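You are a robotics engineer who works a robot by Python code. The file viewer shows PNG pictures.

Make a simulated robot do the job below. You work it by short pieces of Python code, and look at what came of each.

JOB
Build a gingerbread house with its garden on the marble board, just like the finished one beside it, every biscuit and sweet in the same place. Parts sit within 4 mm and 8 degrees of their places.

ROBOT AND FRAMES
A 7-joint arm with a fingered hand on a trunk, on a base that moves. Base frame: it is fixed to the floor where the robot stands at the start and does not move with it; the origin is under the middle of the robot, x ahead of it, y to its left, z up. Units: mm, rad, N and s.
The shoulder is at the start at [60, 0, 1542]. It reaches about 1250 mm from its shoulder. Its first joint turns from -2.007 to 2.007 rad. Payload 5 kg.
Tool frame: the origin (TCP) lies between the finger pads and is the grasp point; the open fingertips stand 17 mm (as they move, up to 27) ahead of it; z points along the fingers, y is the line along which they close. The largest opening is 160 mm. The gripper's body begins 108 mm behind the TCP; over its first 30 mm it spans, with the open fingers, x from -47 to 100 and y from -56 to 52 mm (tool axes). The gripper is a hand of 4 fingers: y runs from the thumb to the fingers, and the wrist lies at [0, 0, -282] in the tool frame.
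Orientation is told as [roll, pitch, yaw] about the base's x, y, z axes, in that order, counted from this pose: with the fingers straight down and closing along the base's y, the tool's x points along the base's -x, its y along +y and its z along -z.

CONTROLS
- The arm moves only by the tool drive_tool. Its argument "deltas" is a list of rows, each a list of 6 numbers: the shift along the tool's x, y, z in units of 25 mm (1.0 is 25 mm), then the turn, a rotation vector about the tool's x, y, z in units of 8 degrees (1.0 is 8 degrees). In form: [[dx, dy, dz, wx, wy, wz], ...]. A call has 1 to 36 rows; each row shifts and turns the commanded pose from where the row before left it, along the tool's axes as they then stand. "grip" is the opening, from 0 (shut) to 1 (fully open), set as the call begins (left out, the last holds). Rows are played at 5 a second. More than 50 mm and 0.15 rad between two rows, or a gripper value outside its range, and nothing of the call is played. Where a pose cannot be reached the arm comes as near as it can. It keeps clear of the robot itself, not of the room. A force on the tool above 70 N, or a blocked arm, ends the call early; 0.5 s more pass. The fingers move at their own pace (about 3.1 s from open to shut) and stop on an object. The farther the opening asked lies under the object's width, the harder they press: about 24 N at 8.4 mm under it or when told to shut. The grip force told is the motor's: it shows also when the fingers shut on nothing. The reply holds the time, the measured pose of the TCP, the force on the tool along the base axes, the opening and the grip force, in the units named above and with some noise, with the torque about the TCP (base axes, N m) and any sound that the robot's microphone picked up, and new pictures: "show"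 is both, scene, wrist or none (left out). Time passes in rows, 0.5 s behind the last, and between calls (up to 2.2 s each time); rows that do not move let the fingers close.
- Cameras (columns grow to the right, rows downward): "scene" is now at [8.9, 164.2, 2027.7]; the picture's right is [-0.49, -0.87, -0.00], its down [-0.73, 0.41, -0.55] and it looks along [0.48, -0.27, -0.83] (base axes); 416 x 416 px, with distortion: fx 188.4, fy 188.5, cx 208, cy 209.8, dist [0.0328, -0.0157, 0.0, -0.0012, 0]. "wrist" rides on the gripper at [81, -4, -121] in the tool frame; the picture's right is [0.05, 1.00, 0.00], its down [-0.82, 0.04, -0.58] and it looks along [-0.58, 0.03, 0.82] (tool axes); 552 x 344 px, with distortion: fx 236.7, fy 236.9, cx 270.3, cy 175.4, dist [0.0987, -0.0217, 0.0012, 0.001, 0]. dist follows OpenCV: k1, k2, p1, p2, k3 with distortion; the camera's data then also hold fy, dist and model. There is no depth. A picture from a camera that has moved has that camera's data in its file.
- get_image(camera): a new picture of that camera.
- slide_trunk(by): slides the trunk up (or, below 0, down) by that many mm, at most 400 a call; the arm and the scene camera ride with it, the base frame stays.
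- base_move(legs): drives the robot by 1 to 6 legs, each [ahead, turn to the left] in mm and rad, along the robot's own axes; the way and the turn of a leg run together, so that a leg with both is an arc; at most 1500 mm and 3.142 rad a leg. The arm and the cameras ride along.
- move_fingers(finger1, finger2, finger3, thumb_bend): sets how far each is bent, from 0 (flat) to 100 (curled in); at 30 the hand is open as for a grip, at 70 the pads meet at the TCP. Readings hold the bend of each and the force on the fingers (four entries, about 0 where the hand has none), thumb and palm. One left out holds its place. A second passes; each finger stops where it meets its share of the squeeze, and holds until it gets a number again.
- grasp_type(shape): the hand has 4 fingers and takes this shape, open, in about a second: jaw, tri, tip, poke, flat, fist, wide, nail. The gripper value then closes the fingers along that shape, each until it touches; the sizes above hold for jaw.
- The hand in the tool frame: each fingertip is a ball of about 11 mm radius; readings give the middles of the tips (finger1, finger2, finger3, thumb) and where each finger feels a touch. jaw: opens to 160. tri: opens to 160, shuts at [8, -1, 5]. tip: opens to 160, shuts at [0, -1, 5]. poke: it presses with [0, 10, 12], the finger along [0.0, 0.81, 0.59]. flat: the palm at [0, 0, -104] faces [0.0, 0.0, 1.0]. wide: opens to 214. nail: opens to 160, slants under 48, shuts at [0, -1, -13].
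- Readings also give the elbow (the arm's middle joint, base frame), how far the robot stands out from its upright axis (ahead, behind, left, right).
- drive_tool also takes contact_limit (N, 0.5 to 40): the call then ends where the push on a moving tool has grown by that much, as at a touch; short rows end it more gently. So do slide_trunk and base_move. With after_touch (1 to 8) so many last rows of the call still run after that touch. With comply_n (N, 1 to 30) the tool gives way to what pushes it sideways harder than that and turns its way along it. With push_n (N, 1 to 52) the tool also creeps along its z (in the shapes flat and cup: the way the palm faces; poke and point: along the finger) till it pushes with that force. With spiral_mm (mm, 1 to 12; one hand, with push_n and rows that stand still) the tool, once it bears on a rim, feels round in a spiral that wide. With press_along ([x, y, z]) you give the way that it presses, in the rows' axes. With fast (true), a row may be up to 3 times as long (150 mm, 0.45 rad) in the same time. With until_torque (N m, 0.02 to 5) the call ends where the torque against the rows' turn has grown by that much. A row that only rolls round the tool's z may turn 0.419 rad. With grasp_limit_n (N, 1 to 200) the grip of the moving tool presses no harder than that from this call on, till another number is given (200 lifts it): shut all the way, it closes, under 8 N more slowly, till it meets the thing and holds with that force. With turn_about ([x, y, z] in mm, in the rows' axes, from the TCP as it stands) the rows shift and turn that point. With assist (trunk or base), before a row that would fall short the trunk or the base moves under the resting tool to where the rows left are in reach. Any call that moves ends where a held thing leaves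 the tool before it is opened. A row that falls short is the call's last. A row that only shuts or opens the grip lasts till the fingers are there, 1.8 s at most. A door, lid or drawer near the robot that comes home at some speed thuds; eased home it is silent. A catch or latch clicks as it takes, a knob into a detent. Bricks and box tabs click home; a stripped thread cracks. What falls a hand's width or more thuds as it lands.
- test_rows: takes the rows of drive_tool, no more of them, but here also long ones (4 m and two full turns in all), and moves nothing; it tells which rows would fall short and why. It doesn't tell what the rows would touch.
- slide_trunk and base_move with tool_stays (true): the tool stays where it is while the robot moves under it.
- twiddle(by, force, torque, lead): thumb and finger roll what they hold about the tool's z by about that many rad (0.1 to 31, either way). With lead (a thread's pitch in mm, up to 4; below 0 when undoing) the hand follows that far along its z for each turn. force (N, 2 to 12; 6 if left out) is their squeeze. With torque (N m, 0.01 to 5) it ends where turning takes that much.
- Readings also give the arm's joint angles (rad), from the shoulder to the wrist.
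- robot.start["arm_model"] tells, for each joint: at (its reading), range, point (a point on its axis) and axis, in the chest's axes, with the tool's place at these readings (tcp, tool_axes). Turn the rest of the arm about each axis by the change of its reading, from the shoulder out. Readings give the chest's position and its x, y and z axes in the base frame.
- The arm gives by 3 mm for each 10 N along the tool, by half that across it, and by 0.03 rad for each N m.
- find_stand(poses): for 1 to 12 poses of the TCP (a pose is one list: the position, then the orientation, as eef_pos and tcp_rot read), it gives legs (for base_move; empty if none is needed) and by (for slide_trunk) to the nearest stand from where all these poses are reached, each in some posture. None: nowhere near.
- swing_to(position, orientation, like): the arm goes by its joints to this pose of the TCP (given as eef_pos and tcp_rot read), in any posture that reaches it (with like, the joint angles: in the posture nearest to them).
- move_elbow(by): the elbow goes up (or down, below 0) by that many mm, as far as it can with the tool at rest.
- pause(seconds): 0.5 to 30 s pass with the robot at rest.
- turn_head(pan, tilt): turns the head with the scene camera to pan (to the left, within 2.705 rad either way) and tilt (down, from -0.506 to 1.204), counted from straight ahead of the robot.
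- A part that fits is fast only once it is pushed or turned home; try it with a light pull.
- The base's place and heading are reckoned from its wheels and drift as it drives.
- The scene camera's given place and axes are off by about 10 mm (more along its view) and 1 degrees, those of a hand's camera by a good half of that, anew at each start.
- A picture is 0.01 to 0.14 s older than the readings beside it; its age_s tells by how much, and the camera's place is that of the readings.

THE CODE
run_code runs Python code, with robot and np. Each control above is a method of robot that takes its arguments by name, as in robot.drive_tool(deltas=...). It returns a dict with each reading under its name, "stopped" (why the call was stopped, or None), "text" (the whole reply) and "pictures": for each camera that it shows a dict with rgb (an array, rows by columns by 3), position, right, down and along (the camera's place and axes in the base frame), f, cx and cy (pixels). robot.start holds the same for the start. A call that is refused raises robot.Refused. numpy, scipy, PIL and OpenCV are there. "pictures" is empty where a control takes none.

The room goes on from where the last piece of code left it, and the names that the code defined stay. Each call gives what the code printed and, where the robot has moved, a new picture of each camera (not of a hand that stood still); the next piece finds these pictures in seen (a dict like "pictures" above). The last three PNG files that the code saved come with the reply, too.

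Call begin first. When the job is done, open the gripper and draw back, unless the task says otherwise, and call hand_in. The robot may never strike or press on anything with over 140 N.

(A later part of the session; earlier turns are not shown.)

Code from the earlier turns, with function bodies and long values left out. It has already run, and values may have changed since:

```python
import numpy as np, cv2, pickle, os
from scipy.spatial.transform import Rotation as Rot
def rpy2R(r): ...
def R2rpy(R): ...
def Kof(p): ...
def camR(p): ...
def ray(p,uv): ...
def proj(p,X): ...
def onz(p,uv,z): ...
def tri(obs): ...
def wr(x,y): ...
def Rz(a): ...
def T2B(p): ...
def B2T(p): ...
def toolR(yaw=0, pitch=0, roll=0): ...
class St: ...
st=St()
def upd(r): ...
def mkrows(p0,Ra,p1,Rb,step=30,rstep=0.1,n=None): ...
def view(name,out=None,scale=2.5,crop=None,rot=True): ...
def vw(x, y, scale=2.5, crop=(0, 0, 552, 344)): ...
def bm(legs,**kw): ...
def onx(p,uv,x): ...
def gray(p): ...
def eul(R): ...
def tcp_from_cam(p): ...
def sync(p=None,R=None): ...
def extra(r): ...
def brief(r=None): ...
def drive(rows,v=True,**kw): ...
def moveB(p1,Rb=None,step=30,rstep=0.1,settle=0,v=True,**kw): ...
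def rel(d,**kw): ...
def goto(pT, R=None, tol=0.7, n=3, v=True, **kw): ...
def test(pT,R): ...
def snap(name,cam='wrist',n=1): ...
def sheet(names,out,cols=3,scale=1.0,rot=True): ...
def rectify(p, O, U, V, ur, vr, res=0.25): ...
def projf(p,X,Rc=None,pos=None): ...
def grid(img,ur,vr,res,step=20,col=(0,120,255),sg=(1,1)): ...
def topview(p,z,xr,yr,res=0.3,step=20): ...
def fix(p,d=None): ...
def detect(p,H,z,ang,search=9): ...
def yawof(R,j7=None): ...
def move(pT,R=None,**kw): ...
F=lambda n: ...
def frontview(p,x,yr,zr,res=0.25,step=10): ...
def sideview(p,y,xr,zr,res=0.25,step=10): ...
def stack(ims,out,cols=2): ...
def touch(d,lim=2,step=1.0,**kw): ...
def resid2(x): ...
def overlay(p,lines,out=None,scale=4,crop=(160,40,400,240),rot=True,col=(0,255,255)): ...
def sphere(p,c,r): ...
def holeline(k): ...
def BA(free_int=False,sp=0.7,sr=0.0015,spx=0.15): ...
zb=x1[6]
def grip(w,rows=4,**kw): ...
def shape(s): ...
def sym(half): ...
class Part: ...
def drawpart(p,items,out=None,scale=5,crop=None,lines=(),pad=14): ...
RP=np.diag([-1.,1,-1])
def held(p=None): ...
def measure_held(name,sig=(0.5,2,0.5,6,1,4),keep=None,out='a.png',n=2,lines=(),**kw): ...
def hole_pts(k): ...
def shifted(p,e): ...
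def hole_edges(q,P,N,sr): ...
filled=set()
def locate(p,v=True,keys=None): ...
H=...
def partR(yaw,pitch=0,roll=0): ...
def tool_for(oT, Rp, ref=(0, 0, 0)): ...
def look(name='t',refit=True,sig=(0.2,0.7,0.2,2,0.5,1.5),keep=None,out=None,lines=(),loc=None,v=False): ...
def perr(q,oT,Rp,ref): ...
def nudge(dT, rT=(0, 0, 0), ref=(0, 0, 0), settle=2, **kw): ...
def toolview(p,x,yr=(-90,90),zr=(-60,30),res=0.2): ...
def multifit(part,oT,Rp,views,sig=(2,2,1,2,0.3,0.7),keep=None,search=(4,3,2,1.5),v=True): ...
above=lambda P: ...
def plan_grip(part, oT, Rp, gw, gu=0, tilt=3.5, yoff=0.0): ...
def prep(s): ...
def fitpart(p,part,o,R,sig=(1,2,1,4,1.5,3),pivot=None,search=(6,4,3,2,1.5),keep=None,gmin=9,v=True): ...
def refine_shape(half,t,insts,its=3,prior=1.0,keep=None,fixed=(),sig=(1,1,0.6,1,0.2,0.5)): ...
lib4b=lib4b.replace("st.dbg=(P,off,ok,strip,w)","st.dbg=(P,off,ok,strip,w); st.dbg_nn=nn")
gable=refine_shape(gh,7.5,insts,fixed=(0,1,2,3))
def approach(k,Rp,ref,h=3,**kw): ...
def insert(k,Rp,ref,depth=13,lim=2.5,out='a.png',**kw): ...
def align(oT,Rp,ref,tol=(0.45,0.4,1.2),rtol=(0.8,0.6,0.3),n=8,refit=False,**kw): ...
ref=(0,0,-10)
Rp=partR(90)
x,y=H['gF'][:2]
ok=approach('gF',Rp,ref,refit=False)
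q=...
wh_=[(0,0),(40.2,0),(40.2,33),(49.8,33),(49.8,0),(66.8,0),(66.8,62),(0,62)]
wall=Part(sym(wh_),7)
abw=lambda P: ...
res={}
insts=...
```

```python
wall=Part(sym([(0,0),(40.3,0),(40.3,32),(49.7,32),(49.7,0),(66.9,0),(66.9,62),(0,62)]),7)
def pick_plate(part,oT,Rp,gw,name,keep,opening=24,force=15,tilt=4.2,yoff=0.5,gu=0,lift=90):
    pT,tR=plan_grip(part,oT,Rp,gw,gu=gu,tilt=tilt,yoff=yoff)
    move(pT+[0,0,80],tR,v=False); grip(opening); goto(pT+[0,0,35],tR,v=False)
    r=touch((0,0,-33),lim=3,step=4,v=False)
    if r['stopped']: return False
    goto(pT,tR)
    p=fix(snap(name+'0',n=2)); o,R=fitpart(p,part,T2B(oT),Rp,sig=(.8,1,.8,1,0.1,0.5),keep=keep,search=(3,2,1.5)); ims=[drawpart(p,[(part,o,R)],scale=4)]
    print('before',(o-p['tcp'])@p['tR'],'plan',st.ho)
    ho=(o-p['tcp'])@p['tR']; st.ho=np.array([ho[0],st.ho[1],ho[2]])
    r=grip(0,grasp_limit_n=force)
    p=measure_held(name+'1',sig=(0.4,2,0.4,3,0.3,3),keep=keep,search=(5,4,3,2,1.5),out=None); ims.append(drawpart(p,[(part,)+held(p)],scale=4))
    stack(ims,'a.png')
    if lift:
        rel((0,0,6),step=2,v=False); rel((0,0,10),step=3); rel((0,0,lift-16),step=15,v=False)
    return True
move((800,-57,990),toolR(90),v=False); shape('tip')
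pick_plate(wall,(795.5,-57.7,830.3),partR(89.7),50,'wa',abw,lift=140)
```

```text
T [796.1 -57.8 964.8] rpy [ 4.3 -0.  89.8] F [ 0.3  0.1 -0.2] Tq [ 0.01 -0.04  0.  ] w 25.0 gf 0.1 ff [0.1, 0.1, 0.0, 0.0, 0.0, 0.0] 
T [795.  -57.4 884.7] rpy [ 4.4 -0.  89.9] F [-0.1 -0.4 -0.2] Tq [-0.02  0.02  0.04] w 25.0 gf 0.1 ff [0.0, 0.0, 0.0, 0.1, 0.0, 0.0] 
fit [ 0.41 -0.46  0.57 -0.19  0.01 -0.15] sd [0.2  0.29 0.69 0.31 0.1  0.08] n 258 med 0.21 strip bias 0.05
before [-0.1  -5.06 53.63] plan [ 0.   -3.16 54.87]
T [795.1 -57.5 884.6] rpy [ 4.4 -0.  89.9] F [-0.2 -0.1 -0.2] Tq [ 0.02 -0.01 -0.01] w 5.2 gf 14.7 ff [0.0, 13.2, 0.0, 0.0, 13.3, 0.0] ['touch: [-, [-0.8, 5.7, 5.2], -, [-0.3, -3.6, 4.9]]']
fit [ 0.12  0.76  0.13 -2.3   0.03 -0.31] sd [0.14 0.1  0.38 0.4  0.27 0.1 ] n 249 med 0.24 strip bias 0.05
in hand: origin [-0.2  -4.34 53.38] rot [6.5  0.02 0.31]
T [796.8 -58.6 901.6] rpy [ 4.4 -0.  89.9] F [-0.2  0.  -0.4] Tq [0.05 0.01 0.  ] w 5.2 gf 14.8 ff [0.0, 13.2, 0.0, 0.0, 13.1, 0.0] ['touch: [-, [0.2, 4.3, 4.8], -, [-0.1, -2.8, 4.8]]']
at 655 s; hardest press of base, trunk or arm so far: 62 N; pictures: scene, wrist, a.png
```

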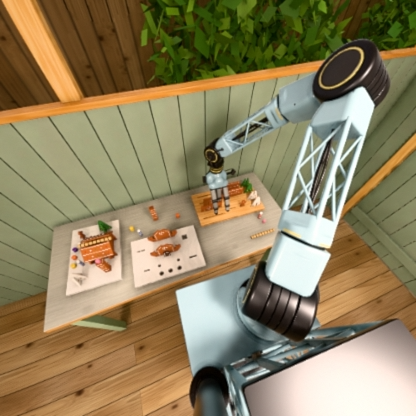

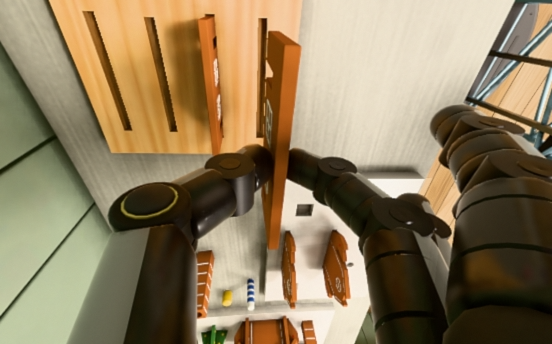

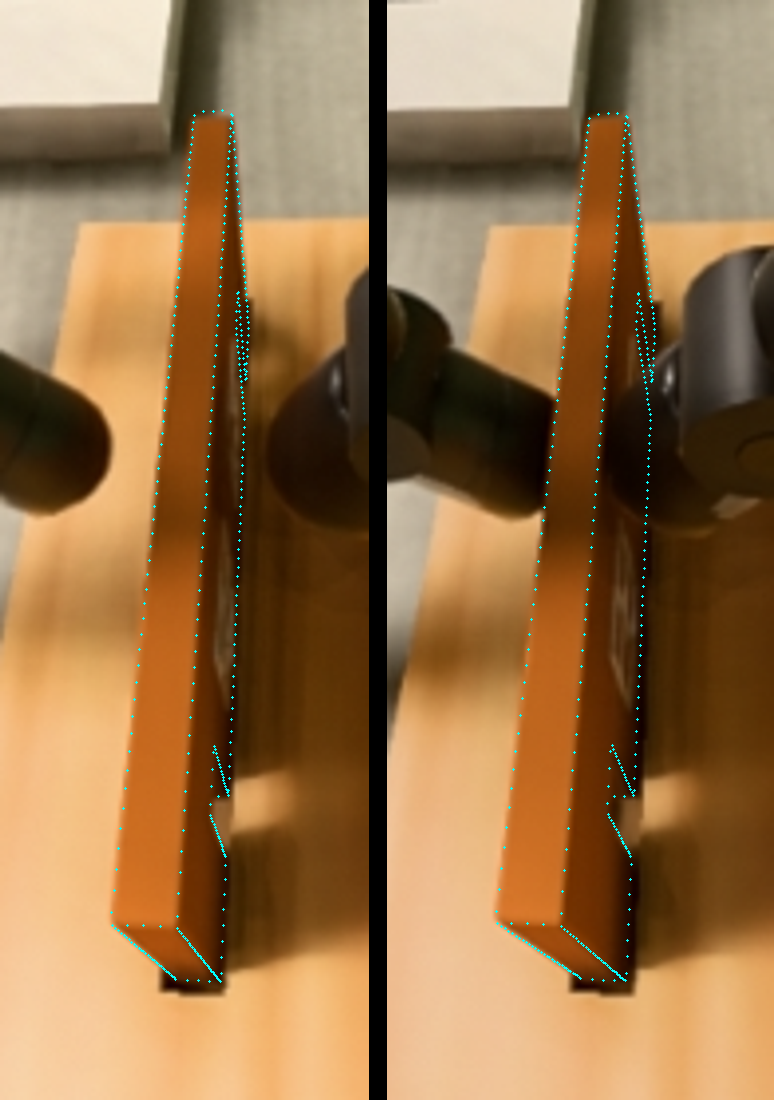

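```python
move((660,-100,1000),toolR(90),settle=2,v=False)
p=measure_held('wa2',sig=(0.3,1,0.3,3,0.4,2),search=(4,3,2,2,1.5),out='b.png')
Rp=partR(0); xw=(H['gF'][0]+H['gB'][0])/2; yL=263.0+47.9; yR=263.0-47.9
pT,tR=tool_for((xw,yL,zb+125),Rp); print(pT,eul(tR))
move((680,0,1030),toolR(30),v=False)
print(test(pT,tR))
goto(pT,tR); print(st.r['joint angles'],st.r['elbow'])
print(test(pT-[0,0,130],tR))
```

```text
fit [-0.11 -0.    0.03 -0.03  0.21  0.18] sd [0.11 0.07 0.28 0.12 0.22 0.08] n 333 med 0.24 strip bias 0.06
in hand: origin [ 0.09 -4.36 53.35] rot [6.52 0.23 0.14]
[ 694.82  309.17 1018.9 ] [ 6.52 -0.24  0.12]
every row is in reach
fingertips at the last pose, as now bent (base frame): [[767.0, 127.0, 1025.0], [765.0, 41.0, 1014.0], [823.0, 105.0, 1026.0], [755.0, 16.0, 1014.0]]
T [ 694.3  308.9 1019.2] rpy [ 6.5 -0.2  0.3] F [ 0.2  0.6 -0.4] Tq [ 0.02 -0.01 -0.01] w 5.3 gf 15.2 ff [0.0, 13.3, 0.0, 0.1, 13.4, 0.0] ['touch: [-, [0.1, 5.2, 5.6], -, [-0.6, -3.2, 4.0]]']
[-0.105, 0.688, 0.546, 2.15, 2.478, -0.394, 2.71] [560.4, -165.9, 1688.9]
every row is in reach
fingertips at the last pose, as now bent (base frame): [[768.0, 127.0, 894.0], [766.0, 41.0, 884.0], [824.0, 105.0, 895.0], [756.0, 16.0, 884.0]]
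at 662 s; hardest press of base, trunk or arm so far: 62 N; pictures: scene, wrist, b.png
```

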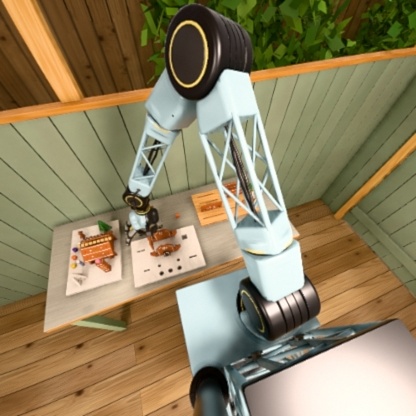

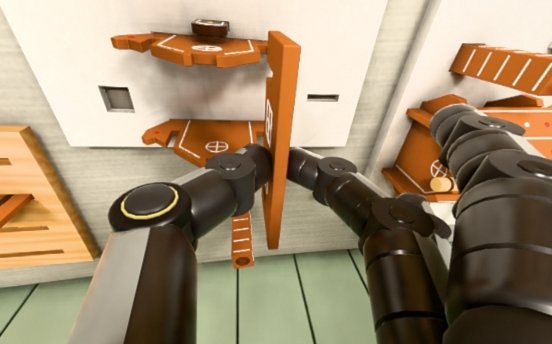

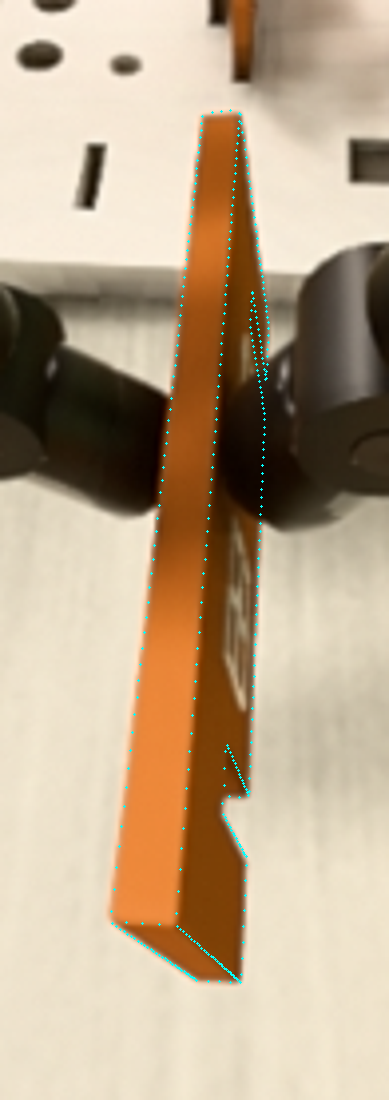

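```python
lib4b=lib4b.replace("        if keep is not None: m&=keep(part.P)\n","""        if keep is not None: m&=keep(part.P)
        if p.get('mask') is not None:
            u_=projf(p,o2+part.P@R2.T).round().astype(int); m&=~p['mask'][np.clip(u_[:,1],0,343),np.clip(u_[:,0],0,551)]
        if m.sum()<5: return o,R
"""); exec(lib4b)
def partmask(p,part,o,R):
    m=np.zeros((344,552),np.uint8); P=part.poly; n=len(P)
    def pr(Q):
        Q=np.array(Q,float); Q=np.vstack([np.linspace(Q[i],Q[(i+1)%len(Q)],5)[:-1] for i in range(len(Q))])
        return (np.clip(projf(p,o+Q@R.T),-2000,2000)*8).round().astype(np.int32)
    for sg in(-1,1): cv2.fillPoly(m,[pr(np.c_[P[:,0],np.full(n,sg*part.t/2),P[:,1]])],1,shift=3)
    for i in range(n):
        a,b=P[i],P[(i+1)%n]; t=part.t/2
        cv2.fillPoly(m,[pr([[a[0],-t,a[1]],[a[0],t,a[1]],[b[0],t,b[1]],[b[0],-t,b[1]]])],1,shift=3)
    return m
def occl(p,withheld=True,others=()):
    g=p['rgb'].astype(int); dark=((g.max(2)<110)&(g[...,0]-g[...,2]<32)).astype(np.uint8)
    dark=cv2.morphologyEx(dark,cv2.MORPH_OPEN,np.ones((9,9),np.uint8))
    if withheld: dark|=partmask(p,st.part,*held(p))
    for it in others: dark|=partmask(p,*it)
    q=dict(p); q['mask']=cv2.dilate(dark,np.ones((7,7),np.uint8))>0; return q
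def see_gables(p,out=None,withheld=True,sig=(0.8,0.8,0.8,1.5,0.15,0.3)):
    res={}; items=[]; oth=[]
    order=sorted(('gF','gB'),key=lambda k:abs(H[k][0]-B2T(p['position'])[0]))
    for k in order:
        q=occl(p,withheld,oth)
        o,R=fitpart(q,gable,T2B(H[k][:2]+(zb,)),partR(90),sig=sig,keep=above,search=(4,3,2,1.5),v=False); res[k]=(o,R); items.append((gable,o,R)); oth.append((gable,o,R))
        print('   ',k,B2T(o),B2T(Rot.from_matrix(R@partR(90).T).as_rotvec(degrees=True)),int(st.dbg[2].sum()))
    if out: drawpart(p,items+([(st.part,)+held(p)] if withheld else []),out,scale=4)
    return res
def wall_err(side,out=None):
    q=look(refit=False); g=see_gables(q,out)
    c={k:B2T(o+R@[side*47.9,0,45]) for k,(o,R) in g.items()}
    mid=(c['gF']+c['gB'])/2; d=c['gB']-c['gF']; yaw=np.degrees(np.arctan2(d[1],d[0]))
    e,er=perr(q,(mid[0],mid[1],zb),partR((0 if side>0 else 180)+yaw*0.5),(0,0,0))
    o,R=held(q); em=mid-B2T(o+R@[0,0,20]); e[:2]=em[:2]
    print('  gap',d[0].round(1),'yaw',yaw.round(2),'err',e,er); return e,er
r=touch((0,0,-65),lim=2.5,step=4,settle=0)
e,er=wall_err(1,'a.png')
```

```text
T [695.3 309.1 953.7] rpy [ 6.6 -0.1  0.3] F [ 0.   1.  -0.8] Tq [ 0.01 -0.01  0.01] w 5.3 gf 14.9 ff [0.0, 13.5, 0.1, 0.0, 13.4, 0.0] ['touch: [-, [-0.2, 5.3, 5.2], -, [-0.4, -3.8, 4.5]]']
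    gF [649.64 263.1  840.71] [-0.01  0.36  0.17] 283
    gB [739.77 263.35 840.02] [ 0.   -0.47 -0.08] 120
  gap 89.7 yaw 0.15 err [ -0.99   0.17 -59.84] [-0.04 -0.15 -0.11]
at 666 s; hardest press of base, trunk or arm so far: 62 N; pictures: scene, wrist, a.png
```

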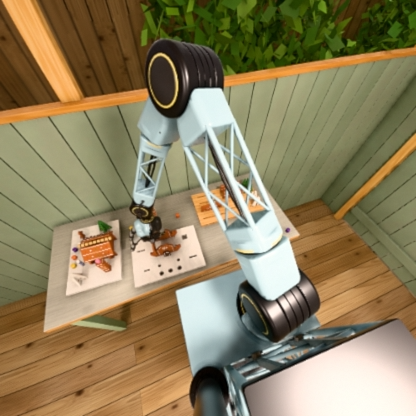

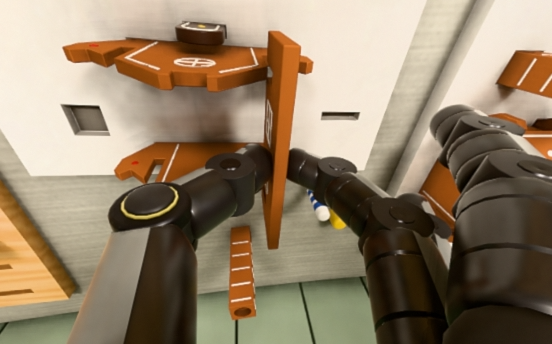

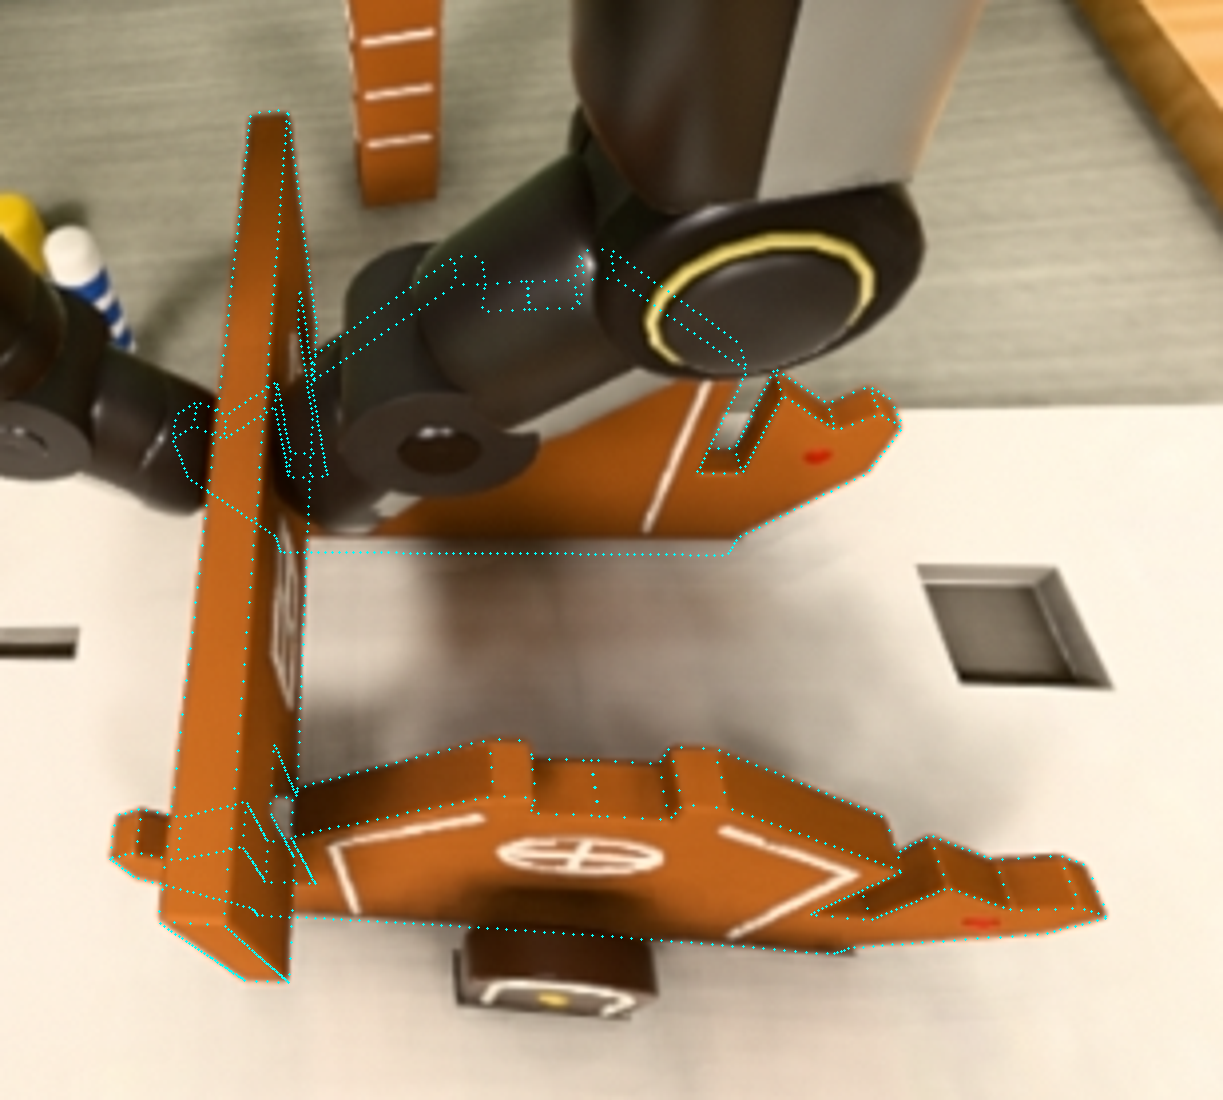

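```python
def wall_align(side,h,n=6):
    for i in range(n):
        e,er=wall_err(side); e[2]+=h
        if abs(e[0])<0.5 and abs(e[1])<0.45 and abs(e[2])<2 and abs(er[2])<0.3 and np.abs(er[:2]).max()<0.8: return True
        nudge(e*np.where(np.abs(e)>1.5,0.85,0.55),er*(np.abs(er)>0.15)*0.9,(0,0,20),step=3)
    return False
nudge((-0.8,0.1,0)); r=touch((0,0,-15),lim=2.5,step=2)
if not r['stopped'] and wall_align(1,44):
    r=touch((0,0,-20),lim=2.5,step=1); e,er=wall_err(1,'a.png')
```

```text
T [694.4 309.3 937.7] rpy [ 6.5 -0.1  0.4] F [ 0.3 -0.3 -0.8] Tq [0.01 0.01 0.  ] w 5.3 gf 15.1 ff [0.0, 13.4, 0.0, 0.0, 13.4, 0.0] ['touch: [-, [-0.6, 4.7, 5.0], -, [0.1, -3.2, 4.4]]']
    gF [649.62 263.11 840.7 ] [-0.    0.39  0.25] 277
    gB [739.58 263.61 840.41] [-0.01 -0.19 -0.15] 104
  gap 89.8 yaw 0.32 err [  0.28   0.43 -43.91] [-0.03 -0.14 -0.08]
T [694.2 308.4 918.5] rpy [ 6.6 -0.2  0.3] F [-0.2 -0.9 -0.5] Tq [-0.02 -0.01  0.02] w 5.3 gf 15.0 ff [0.1, 13.5, 0.1, 0.1, 13.3, 0.1] ['touch: [-, [0.0, 4.3, 4.5], -, [0.2, -3.2, 4.0]]']
    gF [649.55 262.96 840.47] [0.05 0.09 0.21] 285
    gB [739.45 263.14 840.59] [-0.   -0.24 -0.11] 117
  gap 89.9 yaw 0.14 err [  0.39   0.43 -24.33] [-0.09 -0.02 -0.14]
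at 673 s; hardest press of base, trunk or arm so far: 62 N; pictures: scene, wrist, a.png
```

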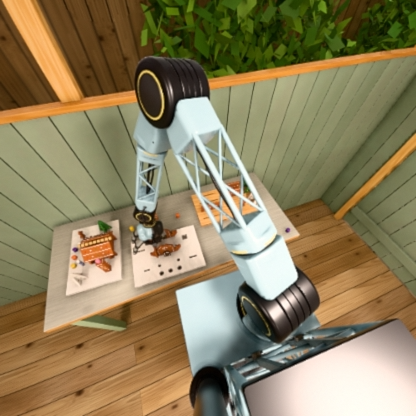

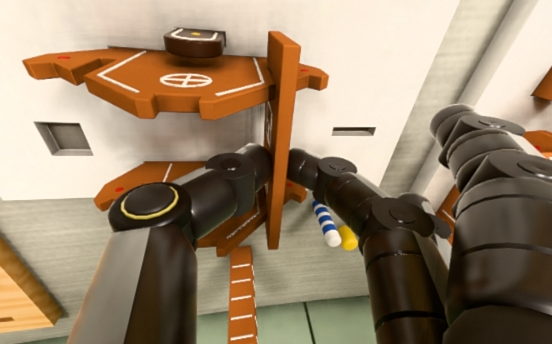

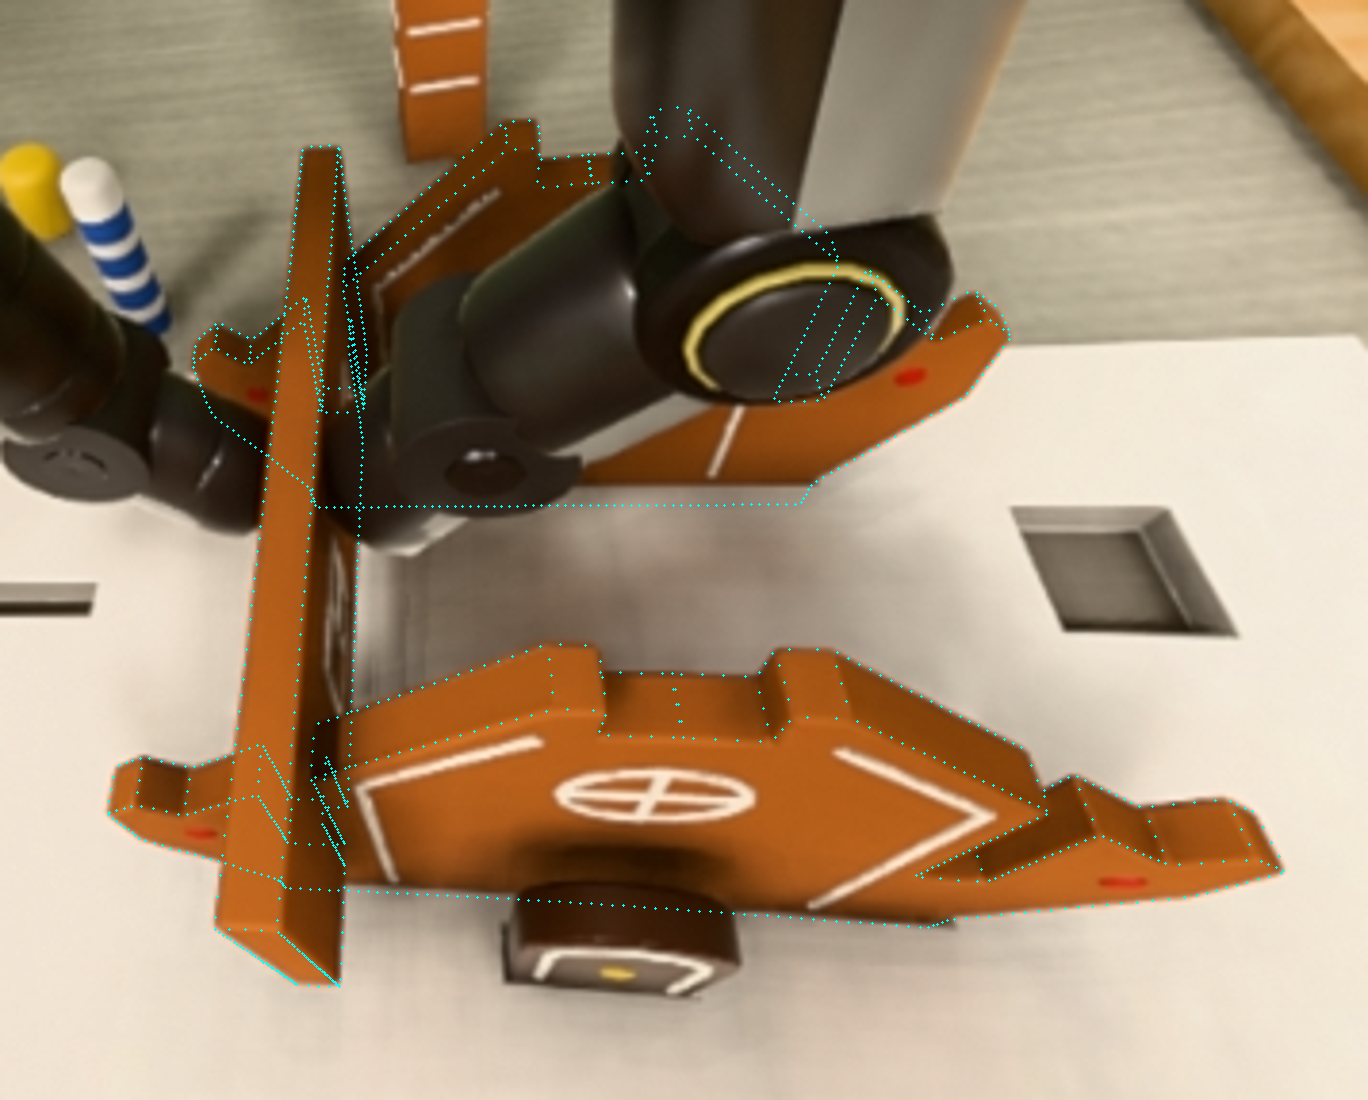

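```python
nudge((0.3,0.3,0)); r=touch((0,0,-27),lim=3,step=1.5); e,er=wall_err(1)
if abs(e[2])<2.5:
    grip(24); rel((0,0,75),step=8,v=False); snap('wa_done'); view('wa_done','b.png',scale=2)
    move((720,150,1030),toolR(30),v=False); move((830,-50,1000),toolR(90),v=False)
    pick_plate(wall,(850.7,-57.7,830.3),partR(89.7),50,'wb',abw,lift=140,tilt=5)
```

```text
T [694.7 309.1 895.8] rpy [ 6.6 -0.1  0.4] F [ 0.2 -0.6  0.3] Tq [ 0.01  0.02 -0.04] w 4.8 gf 15.1 ff [0.0, 13.4, 0.0, 0.0, 13.5, 0.1] ['touch: [-, [0.9, 4.9, 5.2], -, [0.1, -2.9, 5.7]]', "stopped in row 17: the force on the tool changed by as much as was asked; the commanded pose now lies on the row's line, as far along as the tool got"]
    gF [649.4  262.84 840.57] [0.04 0.51 0.22] 264
    gB [739.47 263.06 840.49] [ 0.02 -0.35 -0.09] 153
  gap 89.7 yaw 0.15 err [-0.21  0.19 -1.74] [-0.02 -0.14 -0.16]
T [694.7 309.2 895.4] rpy [ 6.6 -0.1  0.4] F [ 0.1 -0.   0.1] Tq [ 0.02 -0.01  0.01] w 25.0 gf 0.0 ff [0.1, 0.1, 0.1, 0.0, 0.0, 0.1] 
T [849.8 -57.  965.5] rpy [ 4.8  0.1 89.5] F [-0.2  0.3  0. ] Tq [ 0.02 -0.    0.02] w 25.0 gf 0.1 ff [0.0, 0.1, 0.1, 0.0, 0.0, 0.0] 
T [853.5 -58.2 885.5] rpy [ 4.8 -0.  89.5] F [0.  0.2 0.5] Tq [ 0.01 -0.02 -0.02] w 25.0 gf 0.0 ff [0.0, 0.1, 0.0, 0.0, 0.0, 0.0] 
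fit [-0.13 -1.5   0.36 -0.17 -0.   -0.11] sd [0.19 0.34 0.59 0.34 0.1  0.09] n 254 med 0.22 strip bias 0.07
before [-0.37 -3.32 54.77] plan [ 0.   -3.86 54.81]
T [853.4 -58.2 885.4] rpy [ 4.9 -0.  89.5] F [-0.2  0.1 -0.3] Tq [ 0.02 -0.    0.05] w 5.7 gf 14.6 ff [0.1, 12.3, 0.1, 0.0, 12.4, 0.1] ['touch: [-, [0.3, 4.9, 4.6], -, [-0.7, -3.8, 3.3]]']
fit [-0.11  1.06  0.19 -1.49 -0.02  0.07] sd [0.14 0.1  0.32 0.39 0.24 0.11] n 244 med 0.26 strip bias 0.14
in hand: origin [-0.29 -4.08 54.56] rot [ 6.49 -0.02 -0.07]
T [851.5 -56.8 901.5] rpy [ 4.9 -0.1 89.4] F [-0.1  0.5 -0.9] Tq [-0.01 -0.    0.03] w 5.7 gf 14.6 ff [0.1, 12.3, 0.0, 0.1, 12.4, 0.0] ['touch: [-, [0.5, 5.2, 4.9], -, [-0.5, -3.2, 4.0]]']
at 704 s; hardest press of base, trunk or arm so far: 62 N; pictures: scene, wrist, b.png, a.png
```

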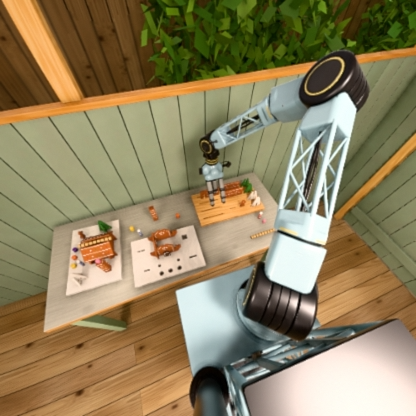

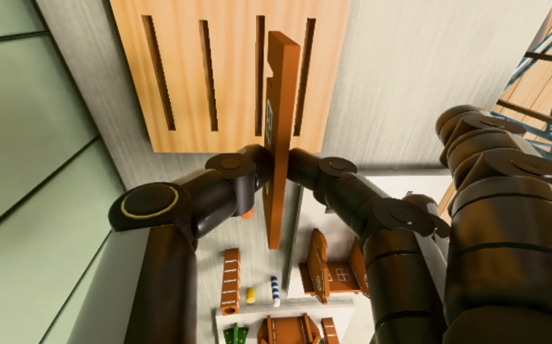

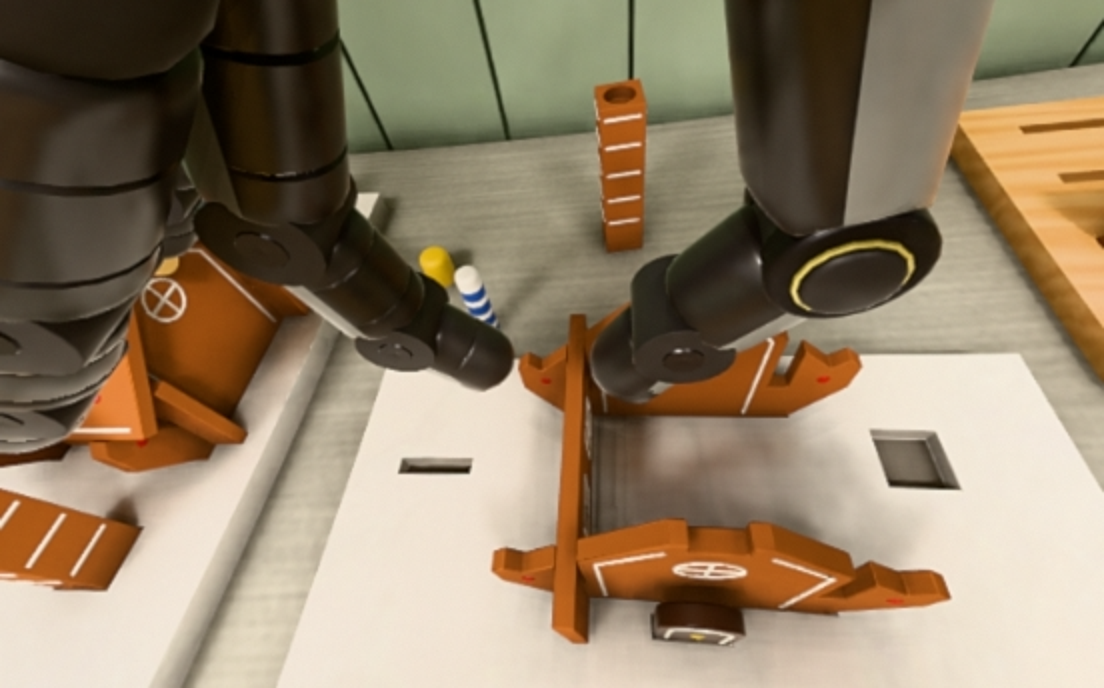

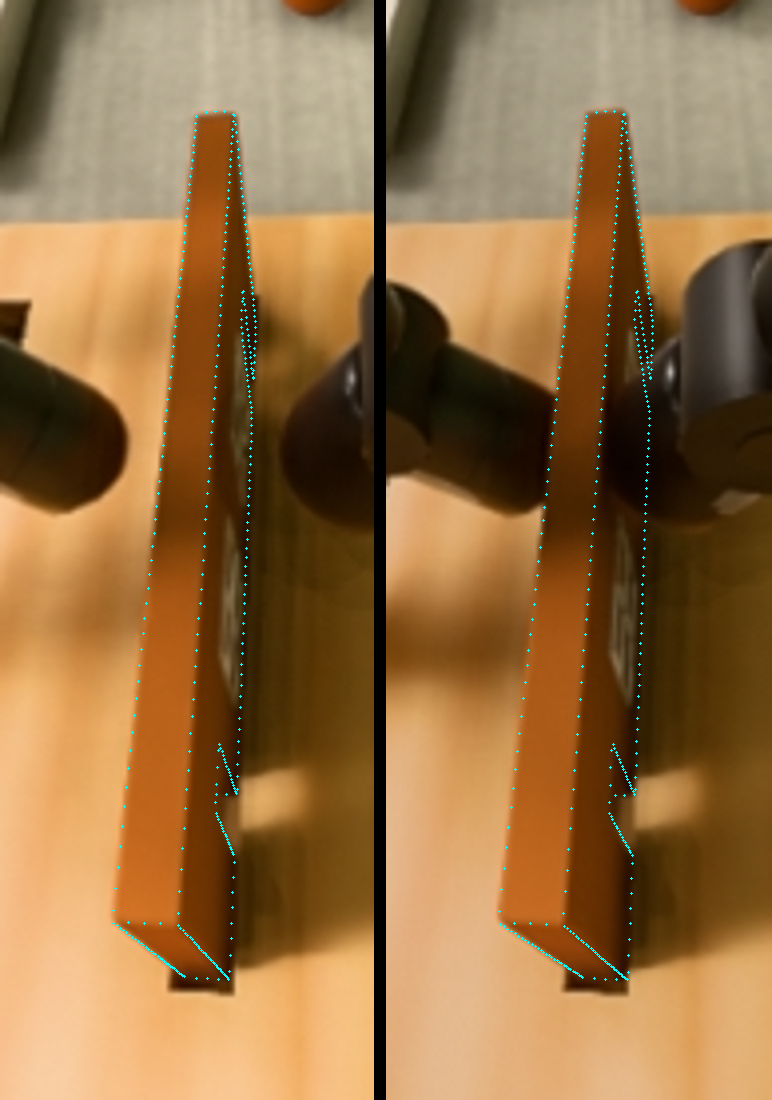

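```python
move((660,-100,1000),toolR(90),settle=2,v=False)
p=measure_held('wb2',sig=(0.3,1,0.3,3,0.4,2),search=(4,3,2,2,1.5),out='b.png')
Rp=partR(180)
pT,tR=tool_for((xw,yR,zb+125),Rp)
move((680,0,1030),toolR(160),v=False)
goto(pT,tR); print(st.r['joint angles'],st.r['elbow'])
r=touch((0,0,-65),lim=2.5,step=4)
e,er=wall_err(-1,'a.png')
nudge((e[0]*.7,e[1]*.7,0)); r=touch((0,0,-15),lim=2.5,step=2)
if not r['stopped'] and wall_align(-1,44):
    r=touch((0,0,-20),lim=2.5,step=1); e,er=wall_err(-1,'a.png')
```

```text
fit [-0.12 -0.08  0.09  0.26  0.15 -0.01] sd [0.11 0.07 0.25 0.12 0.19 0.08] n 328 med 0.24 strip bias 0.11
in hand: origin [-0.04 -3.92 54.48] rot [ 6.23  0.13 -0.05]
T [ 694.6  216.9 1019.5] rpy [  6.3   0.1 179.9] F [-0.1  0.4 -0.8] Tq [-0.    0.01 -0.04] w 5.7 gf 15.0 ff [0.0, 12.6, 0.0, 0.1, 12.6, 0.1] ['touch: [-, [0.7, 4.4, 4.2], -, [0.0, -3.2, 3.8]]']
[0.302, 0.925, 1.016, 2.185, 1.918, -0.918, -0.023] [562.8, -325.8, 1607.2]
T [693.6 216.7 954.7] rpy [  6.3  -0.  179.9] F [ 1.2 -1.2 -0.7] Tq [-0.01 -0.03  0.02] w 5.7 gf 15.5 ff [0.1, 12.6, 0.0, 0.0, 12.7, 0.0] ['touch: [-, [0.0, 4.6, 5.4], -, [0.3, -2.9, 4.0]]']
    gB [740.2  262.54 840.63] [-0.02 -0.22 -0.07] 250
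    gF [649.76 262.56 840.05] [-0.01  0.38  0.02] 100
  gap 89.9 yaw -0.01 err [  0.58   0.94 -60.33] [0.11 0.13 0.03]
T [694.8 217.3 939.5] rpy [  6.3  -0.  179.9] F [ 0.5 -1.2 -0.5] Tq [ 0.   -0.01  0.  ] w 5.7 gf 14.8 ff [0.1, 12.6, 0.1, 0.0, 12.6, 0.0] ['touch: [-, [0.2, 5.3, 4.4], -, [0.4, -2.6, 3.6]]']
    gB [740.28 262.39 840.46] [-0.   -0.2  -0.07] 227
    gF [650.04 262.4  840.05] [0.02 0.12 0.02] 89
  gap 89.9 yaw 0.0 err [  0.1   -0.04 -44.88] [0.05 0.11 0.02]
T [694.7 215.9 920. ] rpy [  6.3   0.1 179.9] F [0.1 1.2 0.4] Tq [ 0.01  0.02 -0.04] w 5.7 gf 14.8 ff [0.0, 12.6, 0.0, 0.1, 12.8, 0.0] ['touch: [-, [0.2, 5.9, 4.9], -, [0.3, -2.6, 4.0]]']
    gB [740.4  262.39 840.73] [-0.05 -0.4  -0.03] 237
    gF [650.12 262.6  840.12] [-0.   -0.14  0.11] 129
  gap 90.0 yaw -0.11 err [  0.38   0.59 -24.57] [ 0.12  0.19 -0.04]
at 724 s; hardest press of base, trunk or arm so far: 62 N; pictures: scene, wrist, b.png, a.png
```

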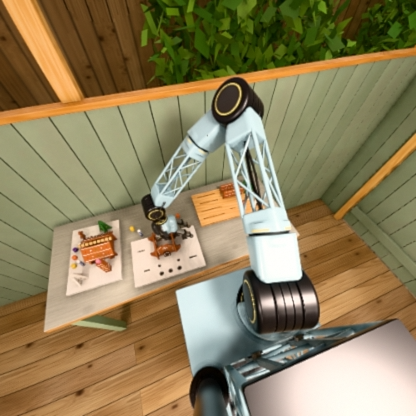

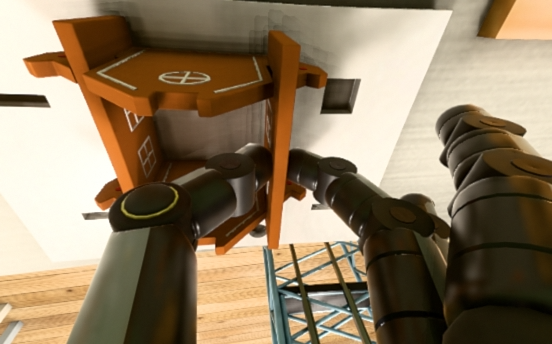

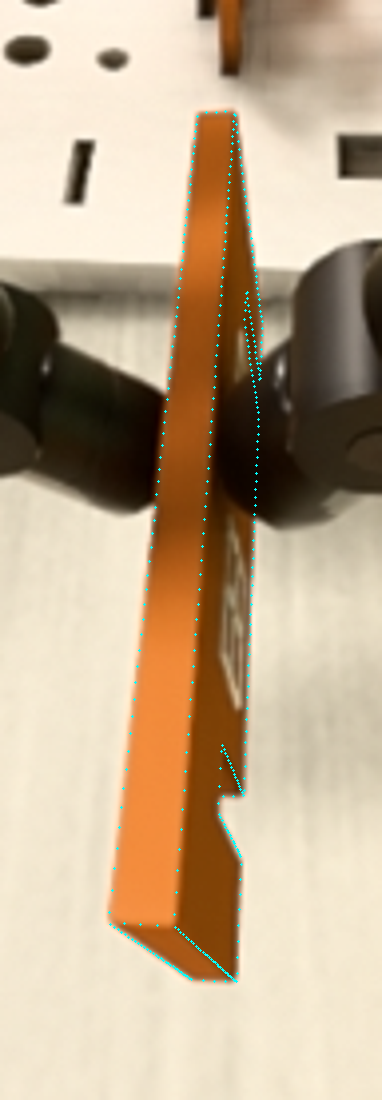

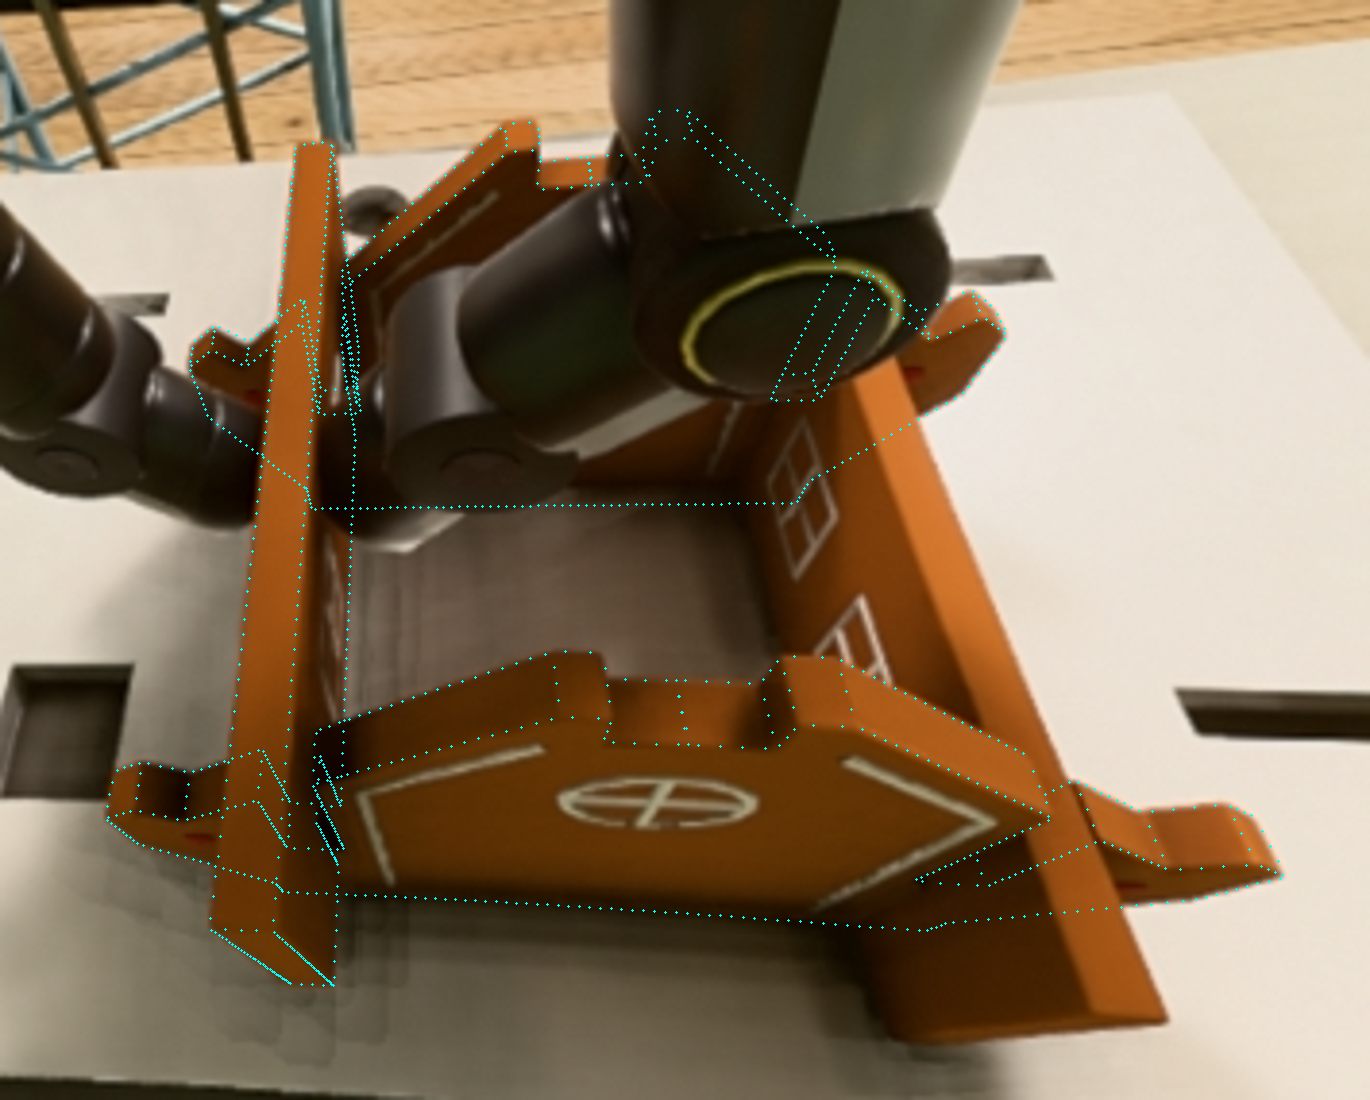

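```python
nudge((0.2,0.4,0)); r=touch((0,0,-27),lim=3,step=1.5); e,er=wall_err(-1)
assert abs(e[2])<2.5
grip(24); rel((0,0,90),step=8,v=False); snap('wb_done')
# the model, as seen from the earlier stand
for n,a,b in [('roll front',('m3',(687,452)),('m4',(690,492))),('notchR front',('m4',(744,395)),('m5',(737,655))),('notchR back',('m4',(780,92)),('m5',(777,297))),('notchL front',('m4',(655,388)),('m5',(640,645))),('notchL back',('m4',(692,86)),('m5',(682,287)))]:
    X,e=tri([(F(a[0]),vw(*a[1],scale=4,crop=(120,60,440,300))),(F(b[0]),vw(*b[1],scale=4,crop=(120,60,440,300)))]); print(n,B2T(X),e)
stack([frontview(F('e1'),907,(-300,-140),(825,930),res=0.2),frontview(F('w0'),907,(-300,-140),(825,930),res=0.2),frontview(F('k4'),907,(-300,-140),(825,930),res=0.2),frontview(F('g1'),963,(-300,-140),(825,930),res=0.2)],'a.png')
```

```text
T [694.2 217.1 894.9] rpy [  6.3   0.  179.9] F [ 0.5 -0.4  1.8] Tq [ 0.02 -0.02 -0.03] w 5.3 gf 15.0 ff [0.1, 14.0, 0.1, 0.0, 13.6, 0.0] ['touch: [-, [-0.2, 3.6, 5.1], -, [-0.5, -3.4, 3.2]]', "stopped in row 18: the force on the tool changed by as much as was asked; the commanded pose now lies on the row's line, as far along as the tool got"]
    gB [740.47 263.1  840.47] [-0.06 -0.39 -0.  ] 218
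    gF [650.62 263.27 840.05] [-0.02 -0.35  0.05] 176
  gap 89.8 yaw -0.08 err [ 0.31 -0.03 -0.57] [0.06 0.17 0.  ]
T [695.1 217.8 895.4] rpy [  6.3   0.1 179.9] F [-0.1  0.1 -0.3] Tq [0.01 0.01 0.03] w 24.7 gf 0.0 ff [0.0, 0.0, 0.0, 0.0, 0.0, 0.0] 
roll front [779.46 645.53 941.53] [0.24, 0.28]
notchR front [767.3  618.64 941.76] [0.26, 0.27]
notchR back [764.43 529.21 941.4 ] [0.05, 0.05]
notchL front [790.76 618.41 941.29] [0.08, 0.09]
notchL back [788.72 528.3  940.6 ] [0.2, 0.22]
at 734 s; hardest press of base, trunk or arm so far: 62 N; pictures: scene, wrist, a.png
```

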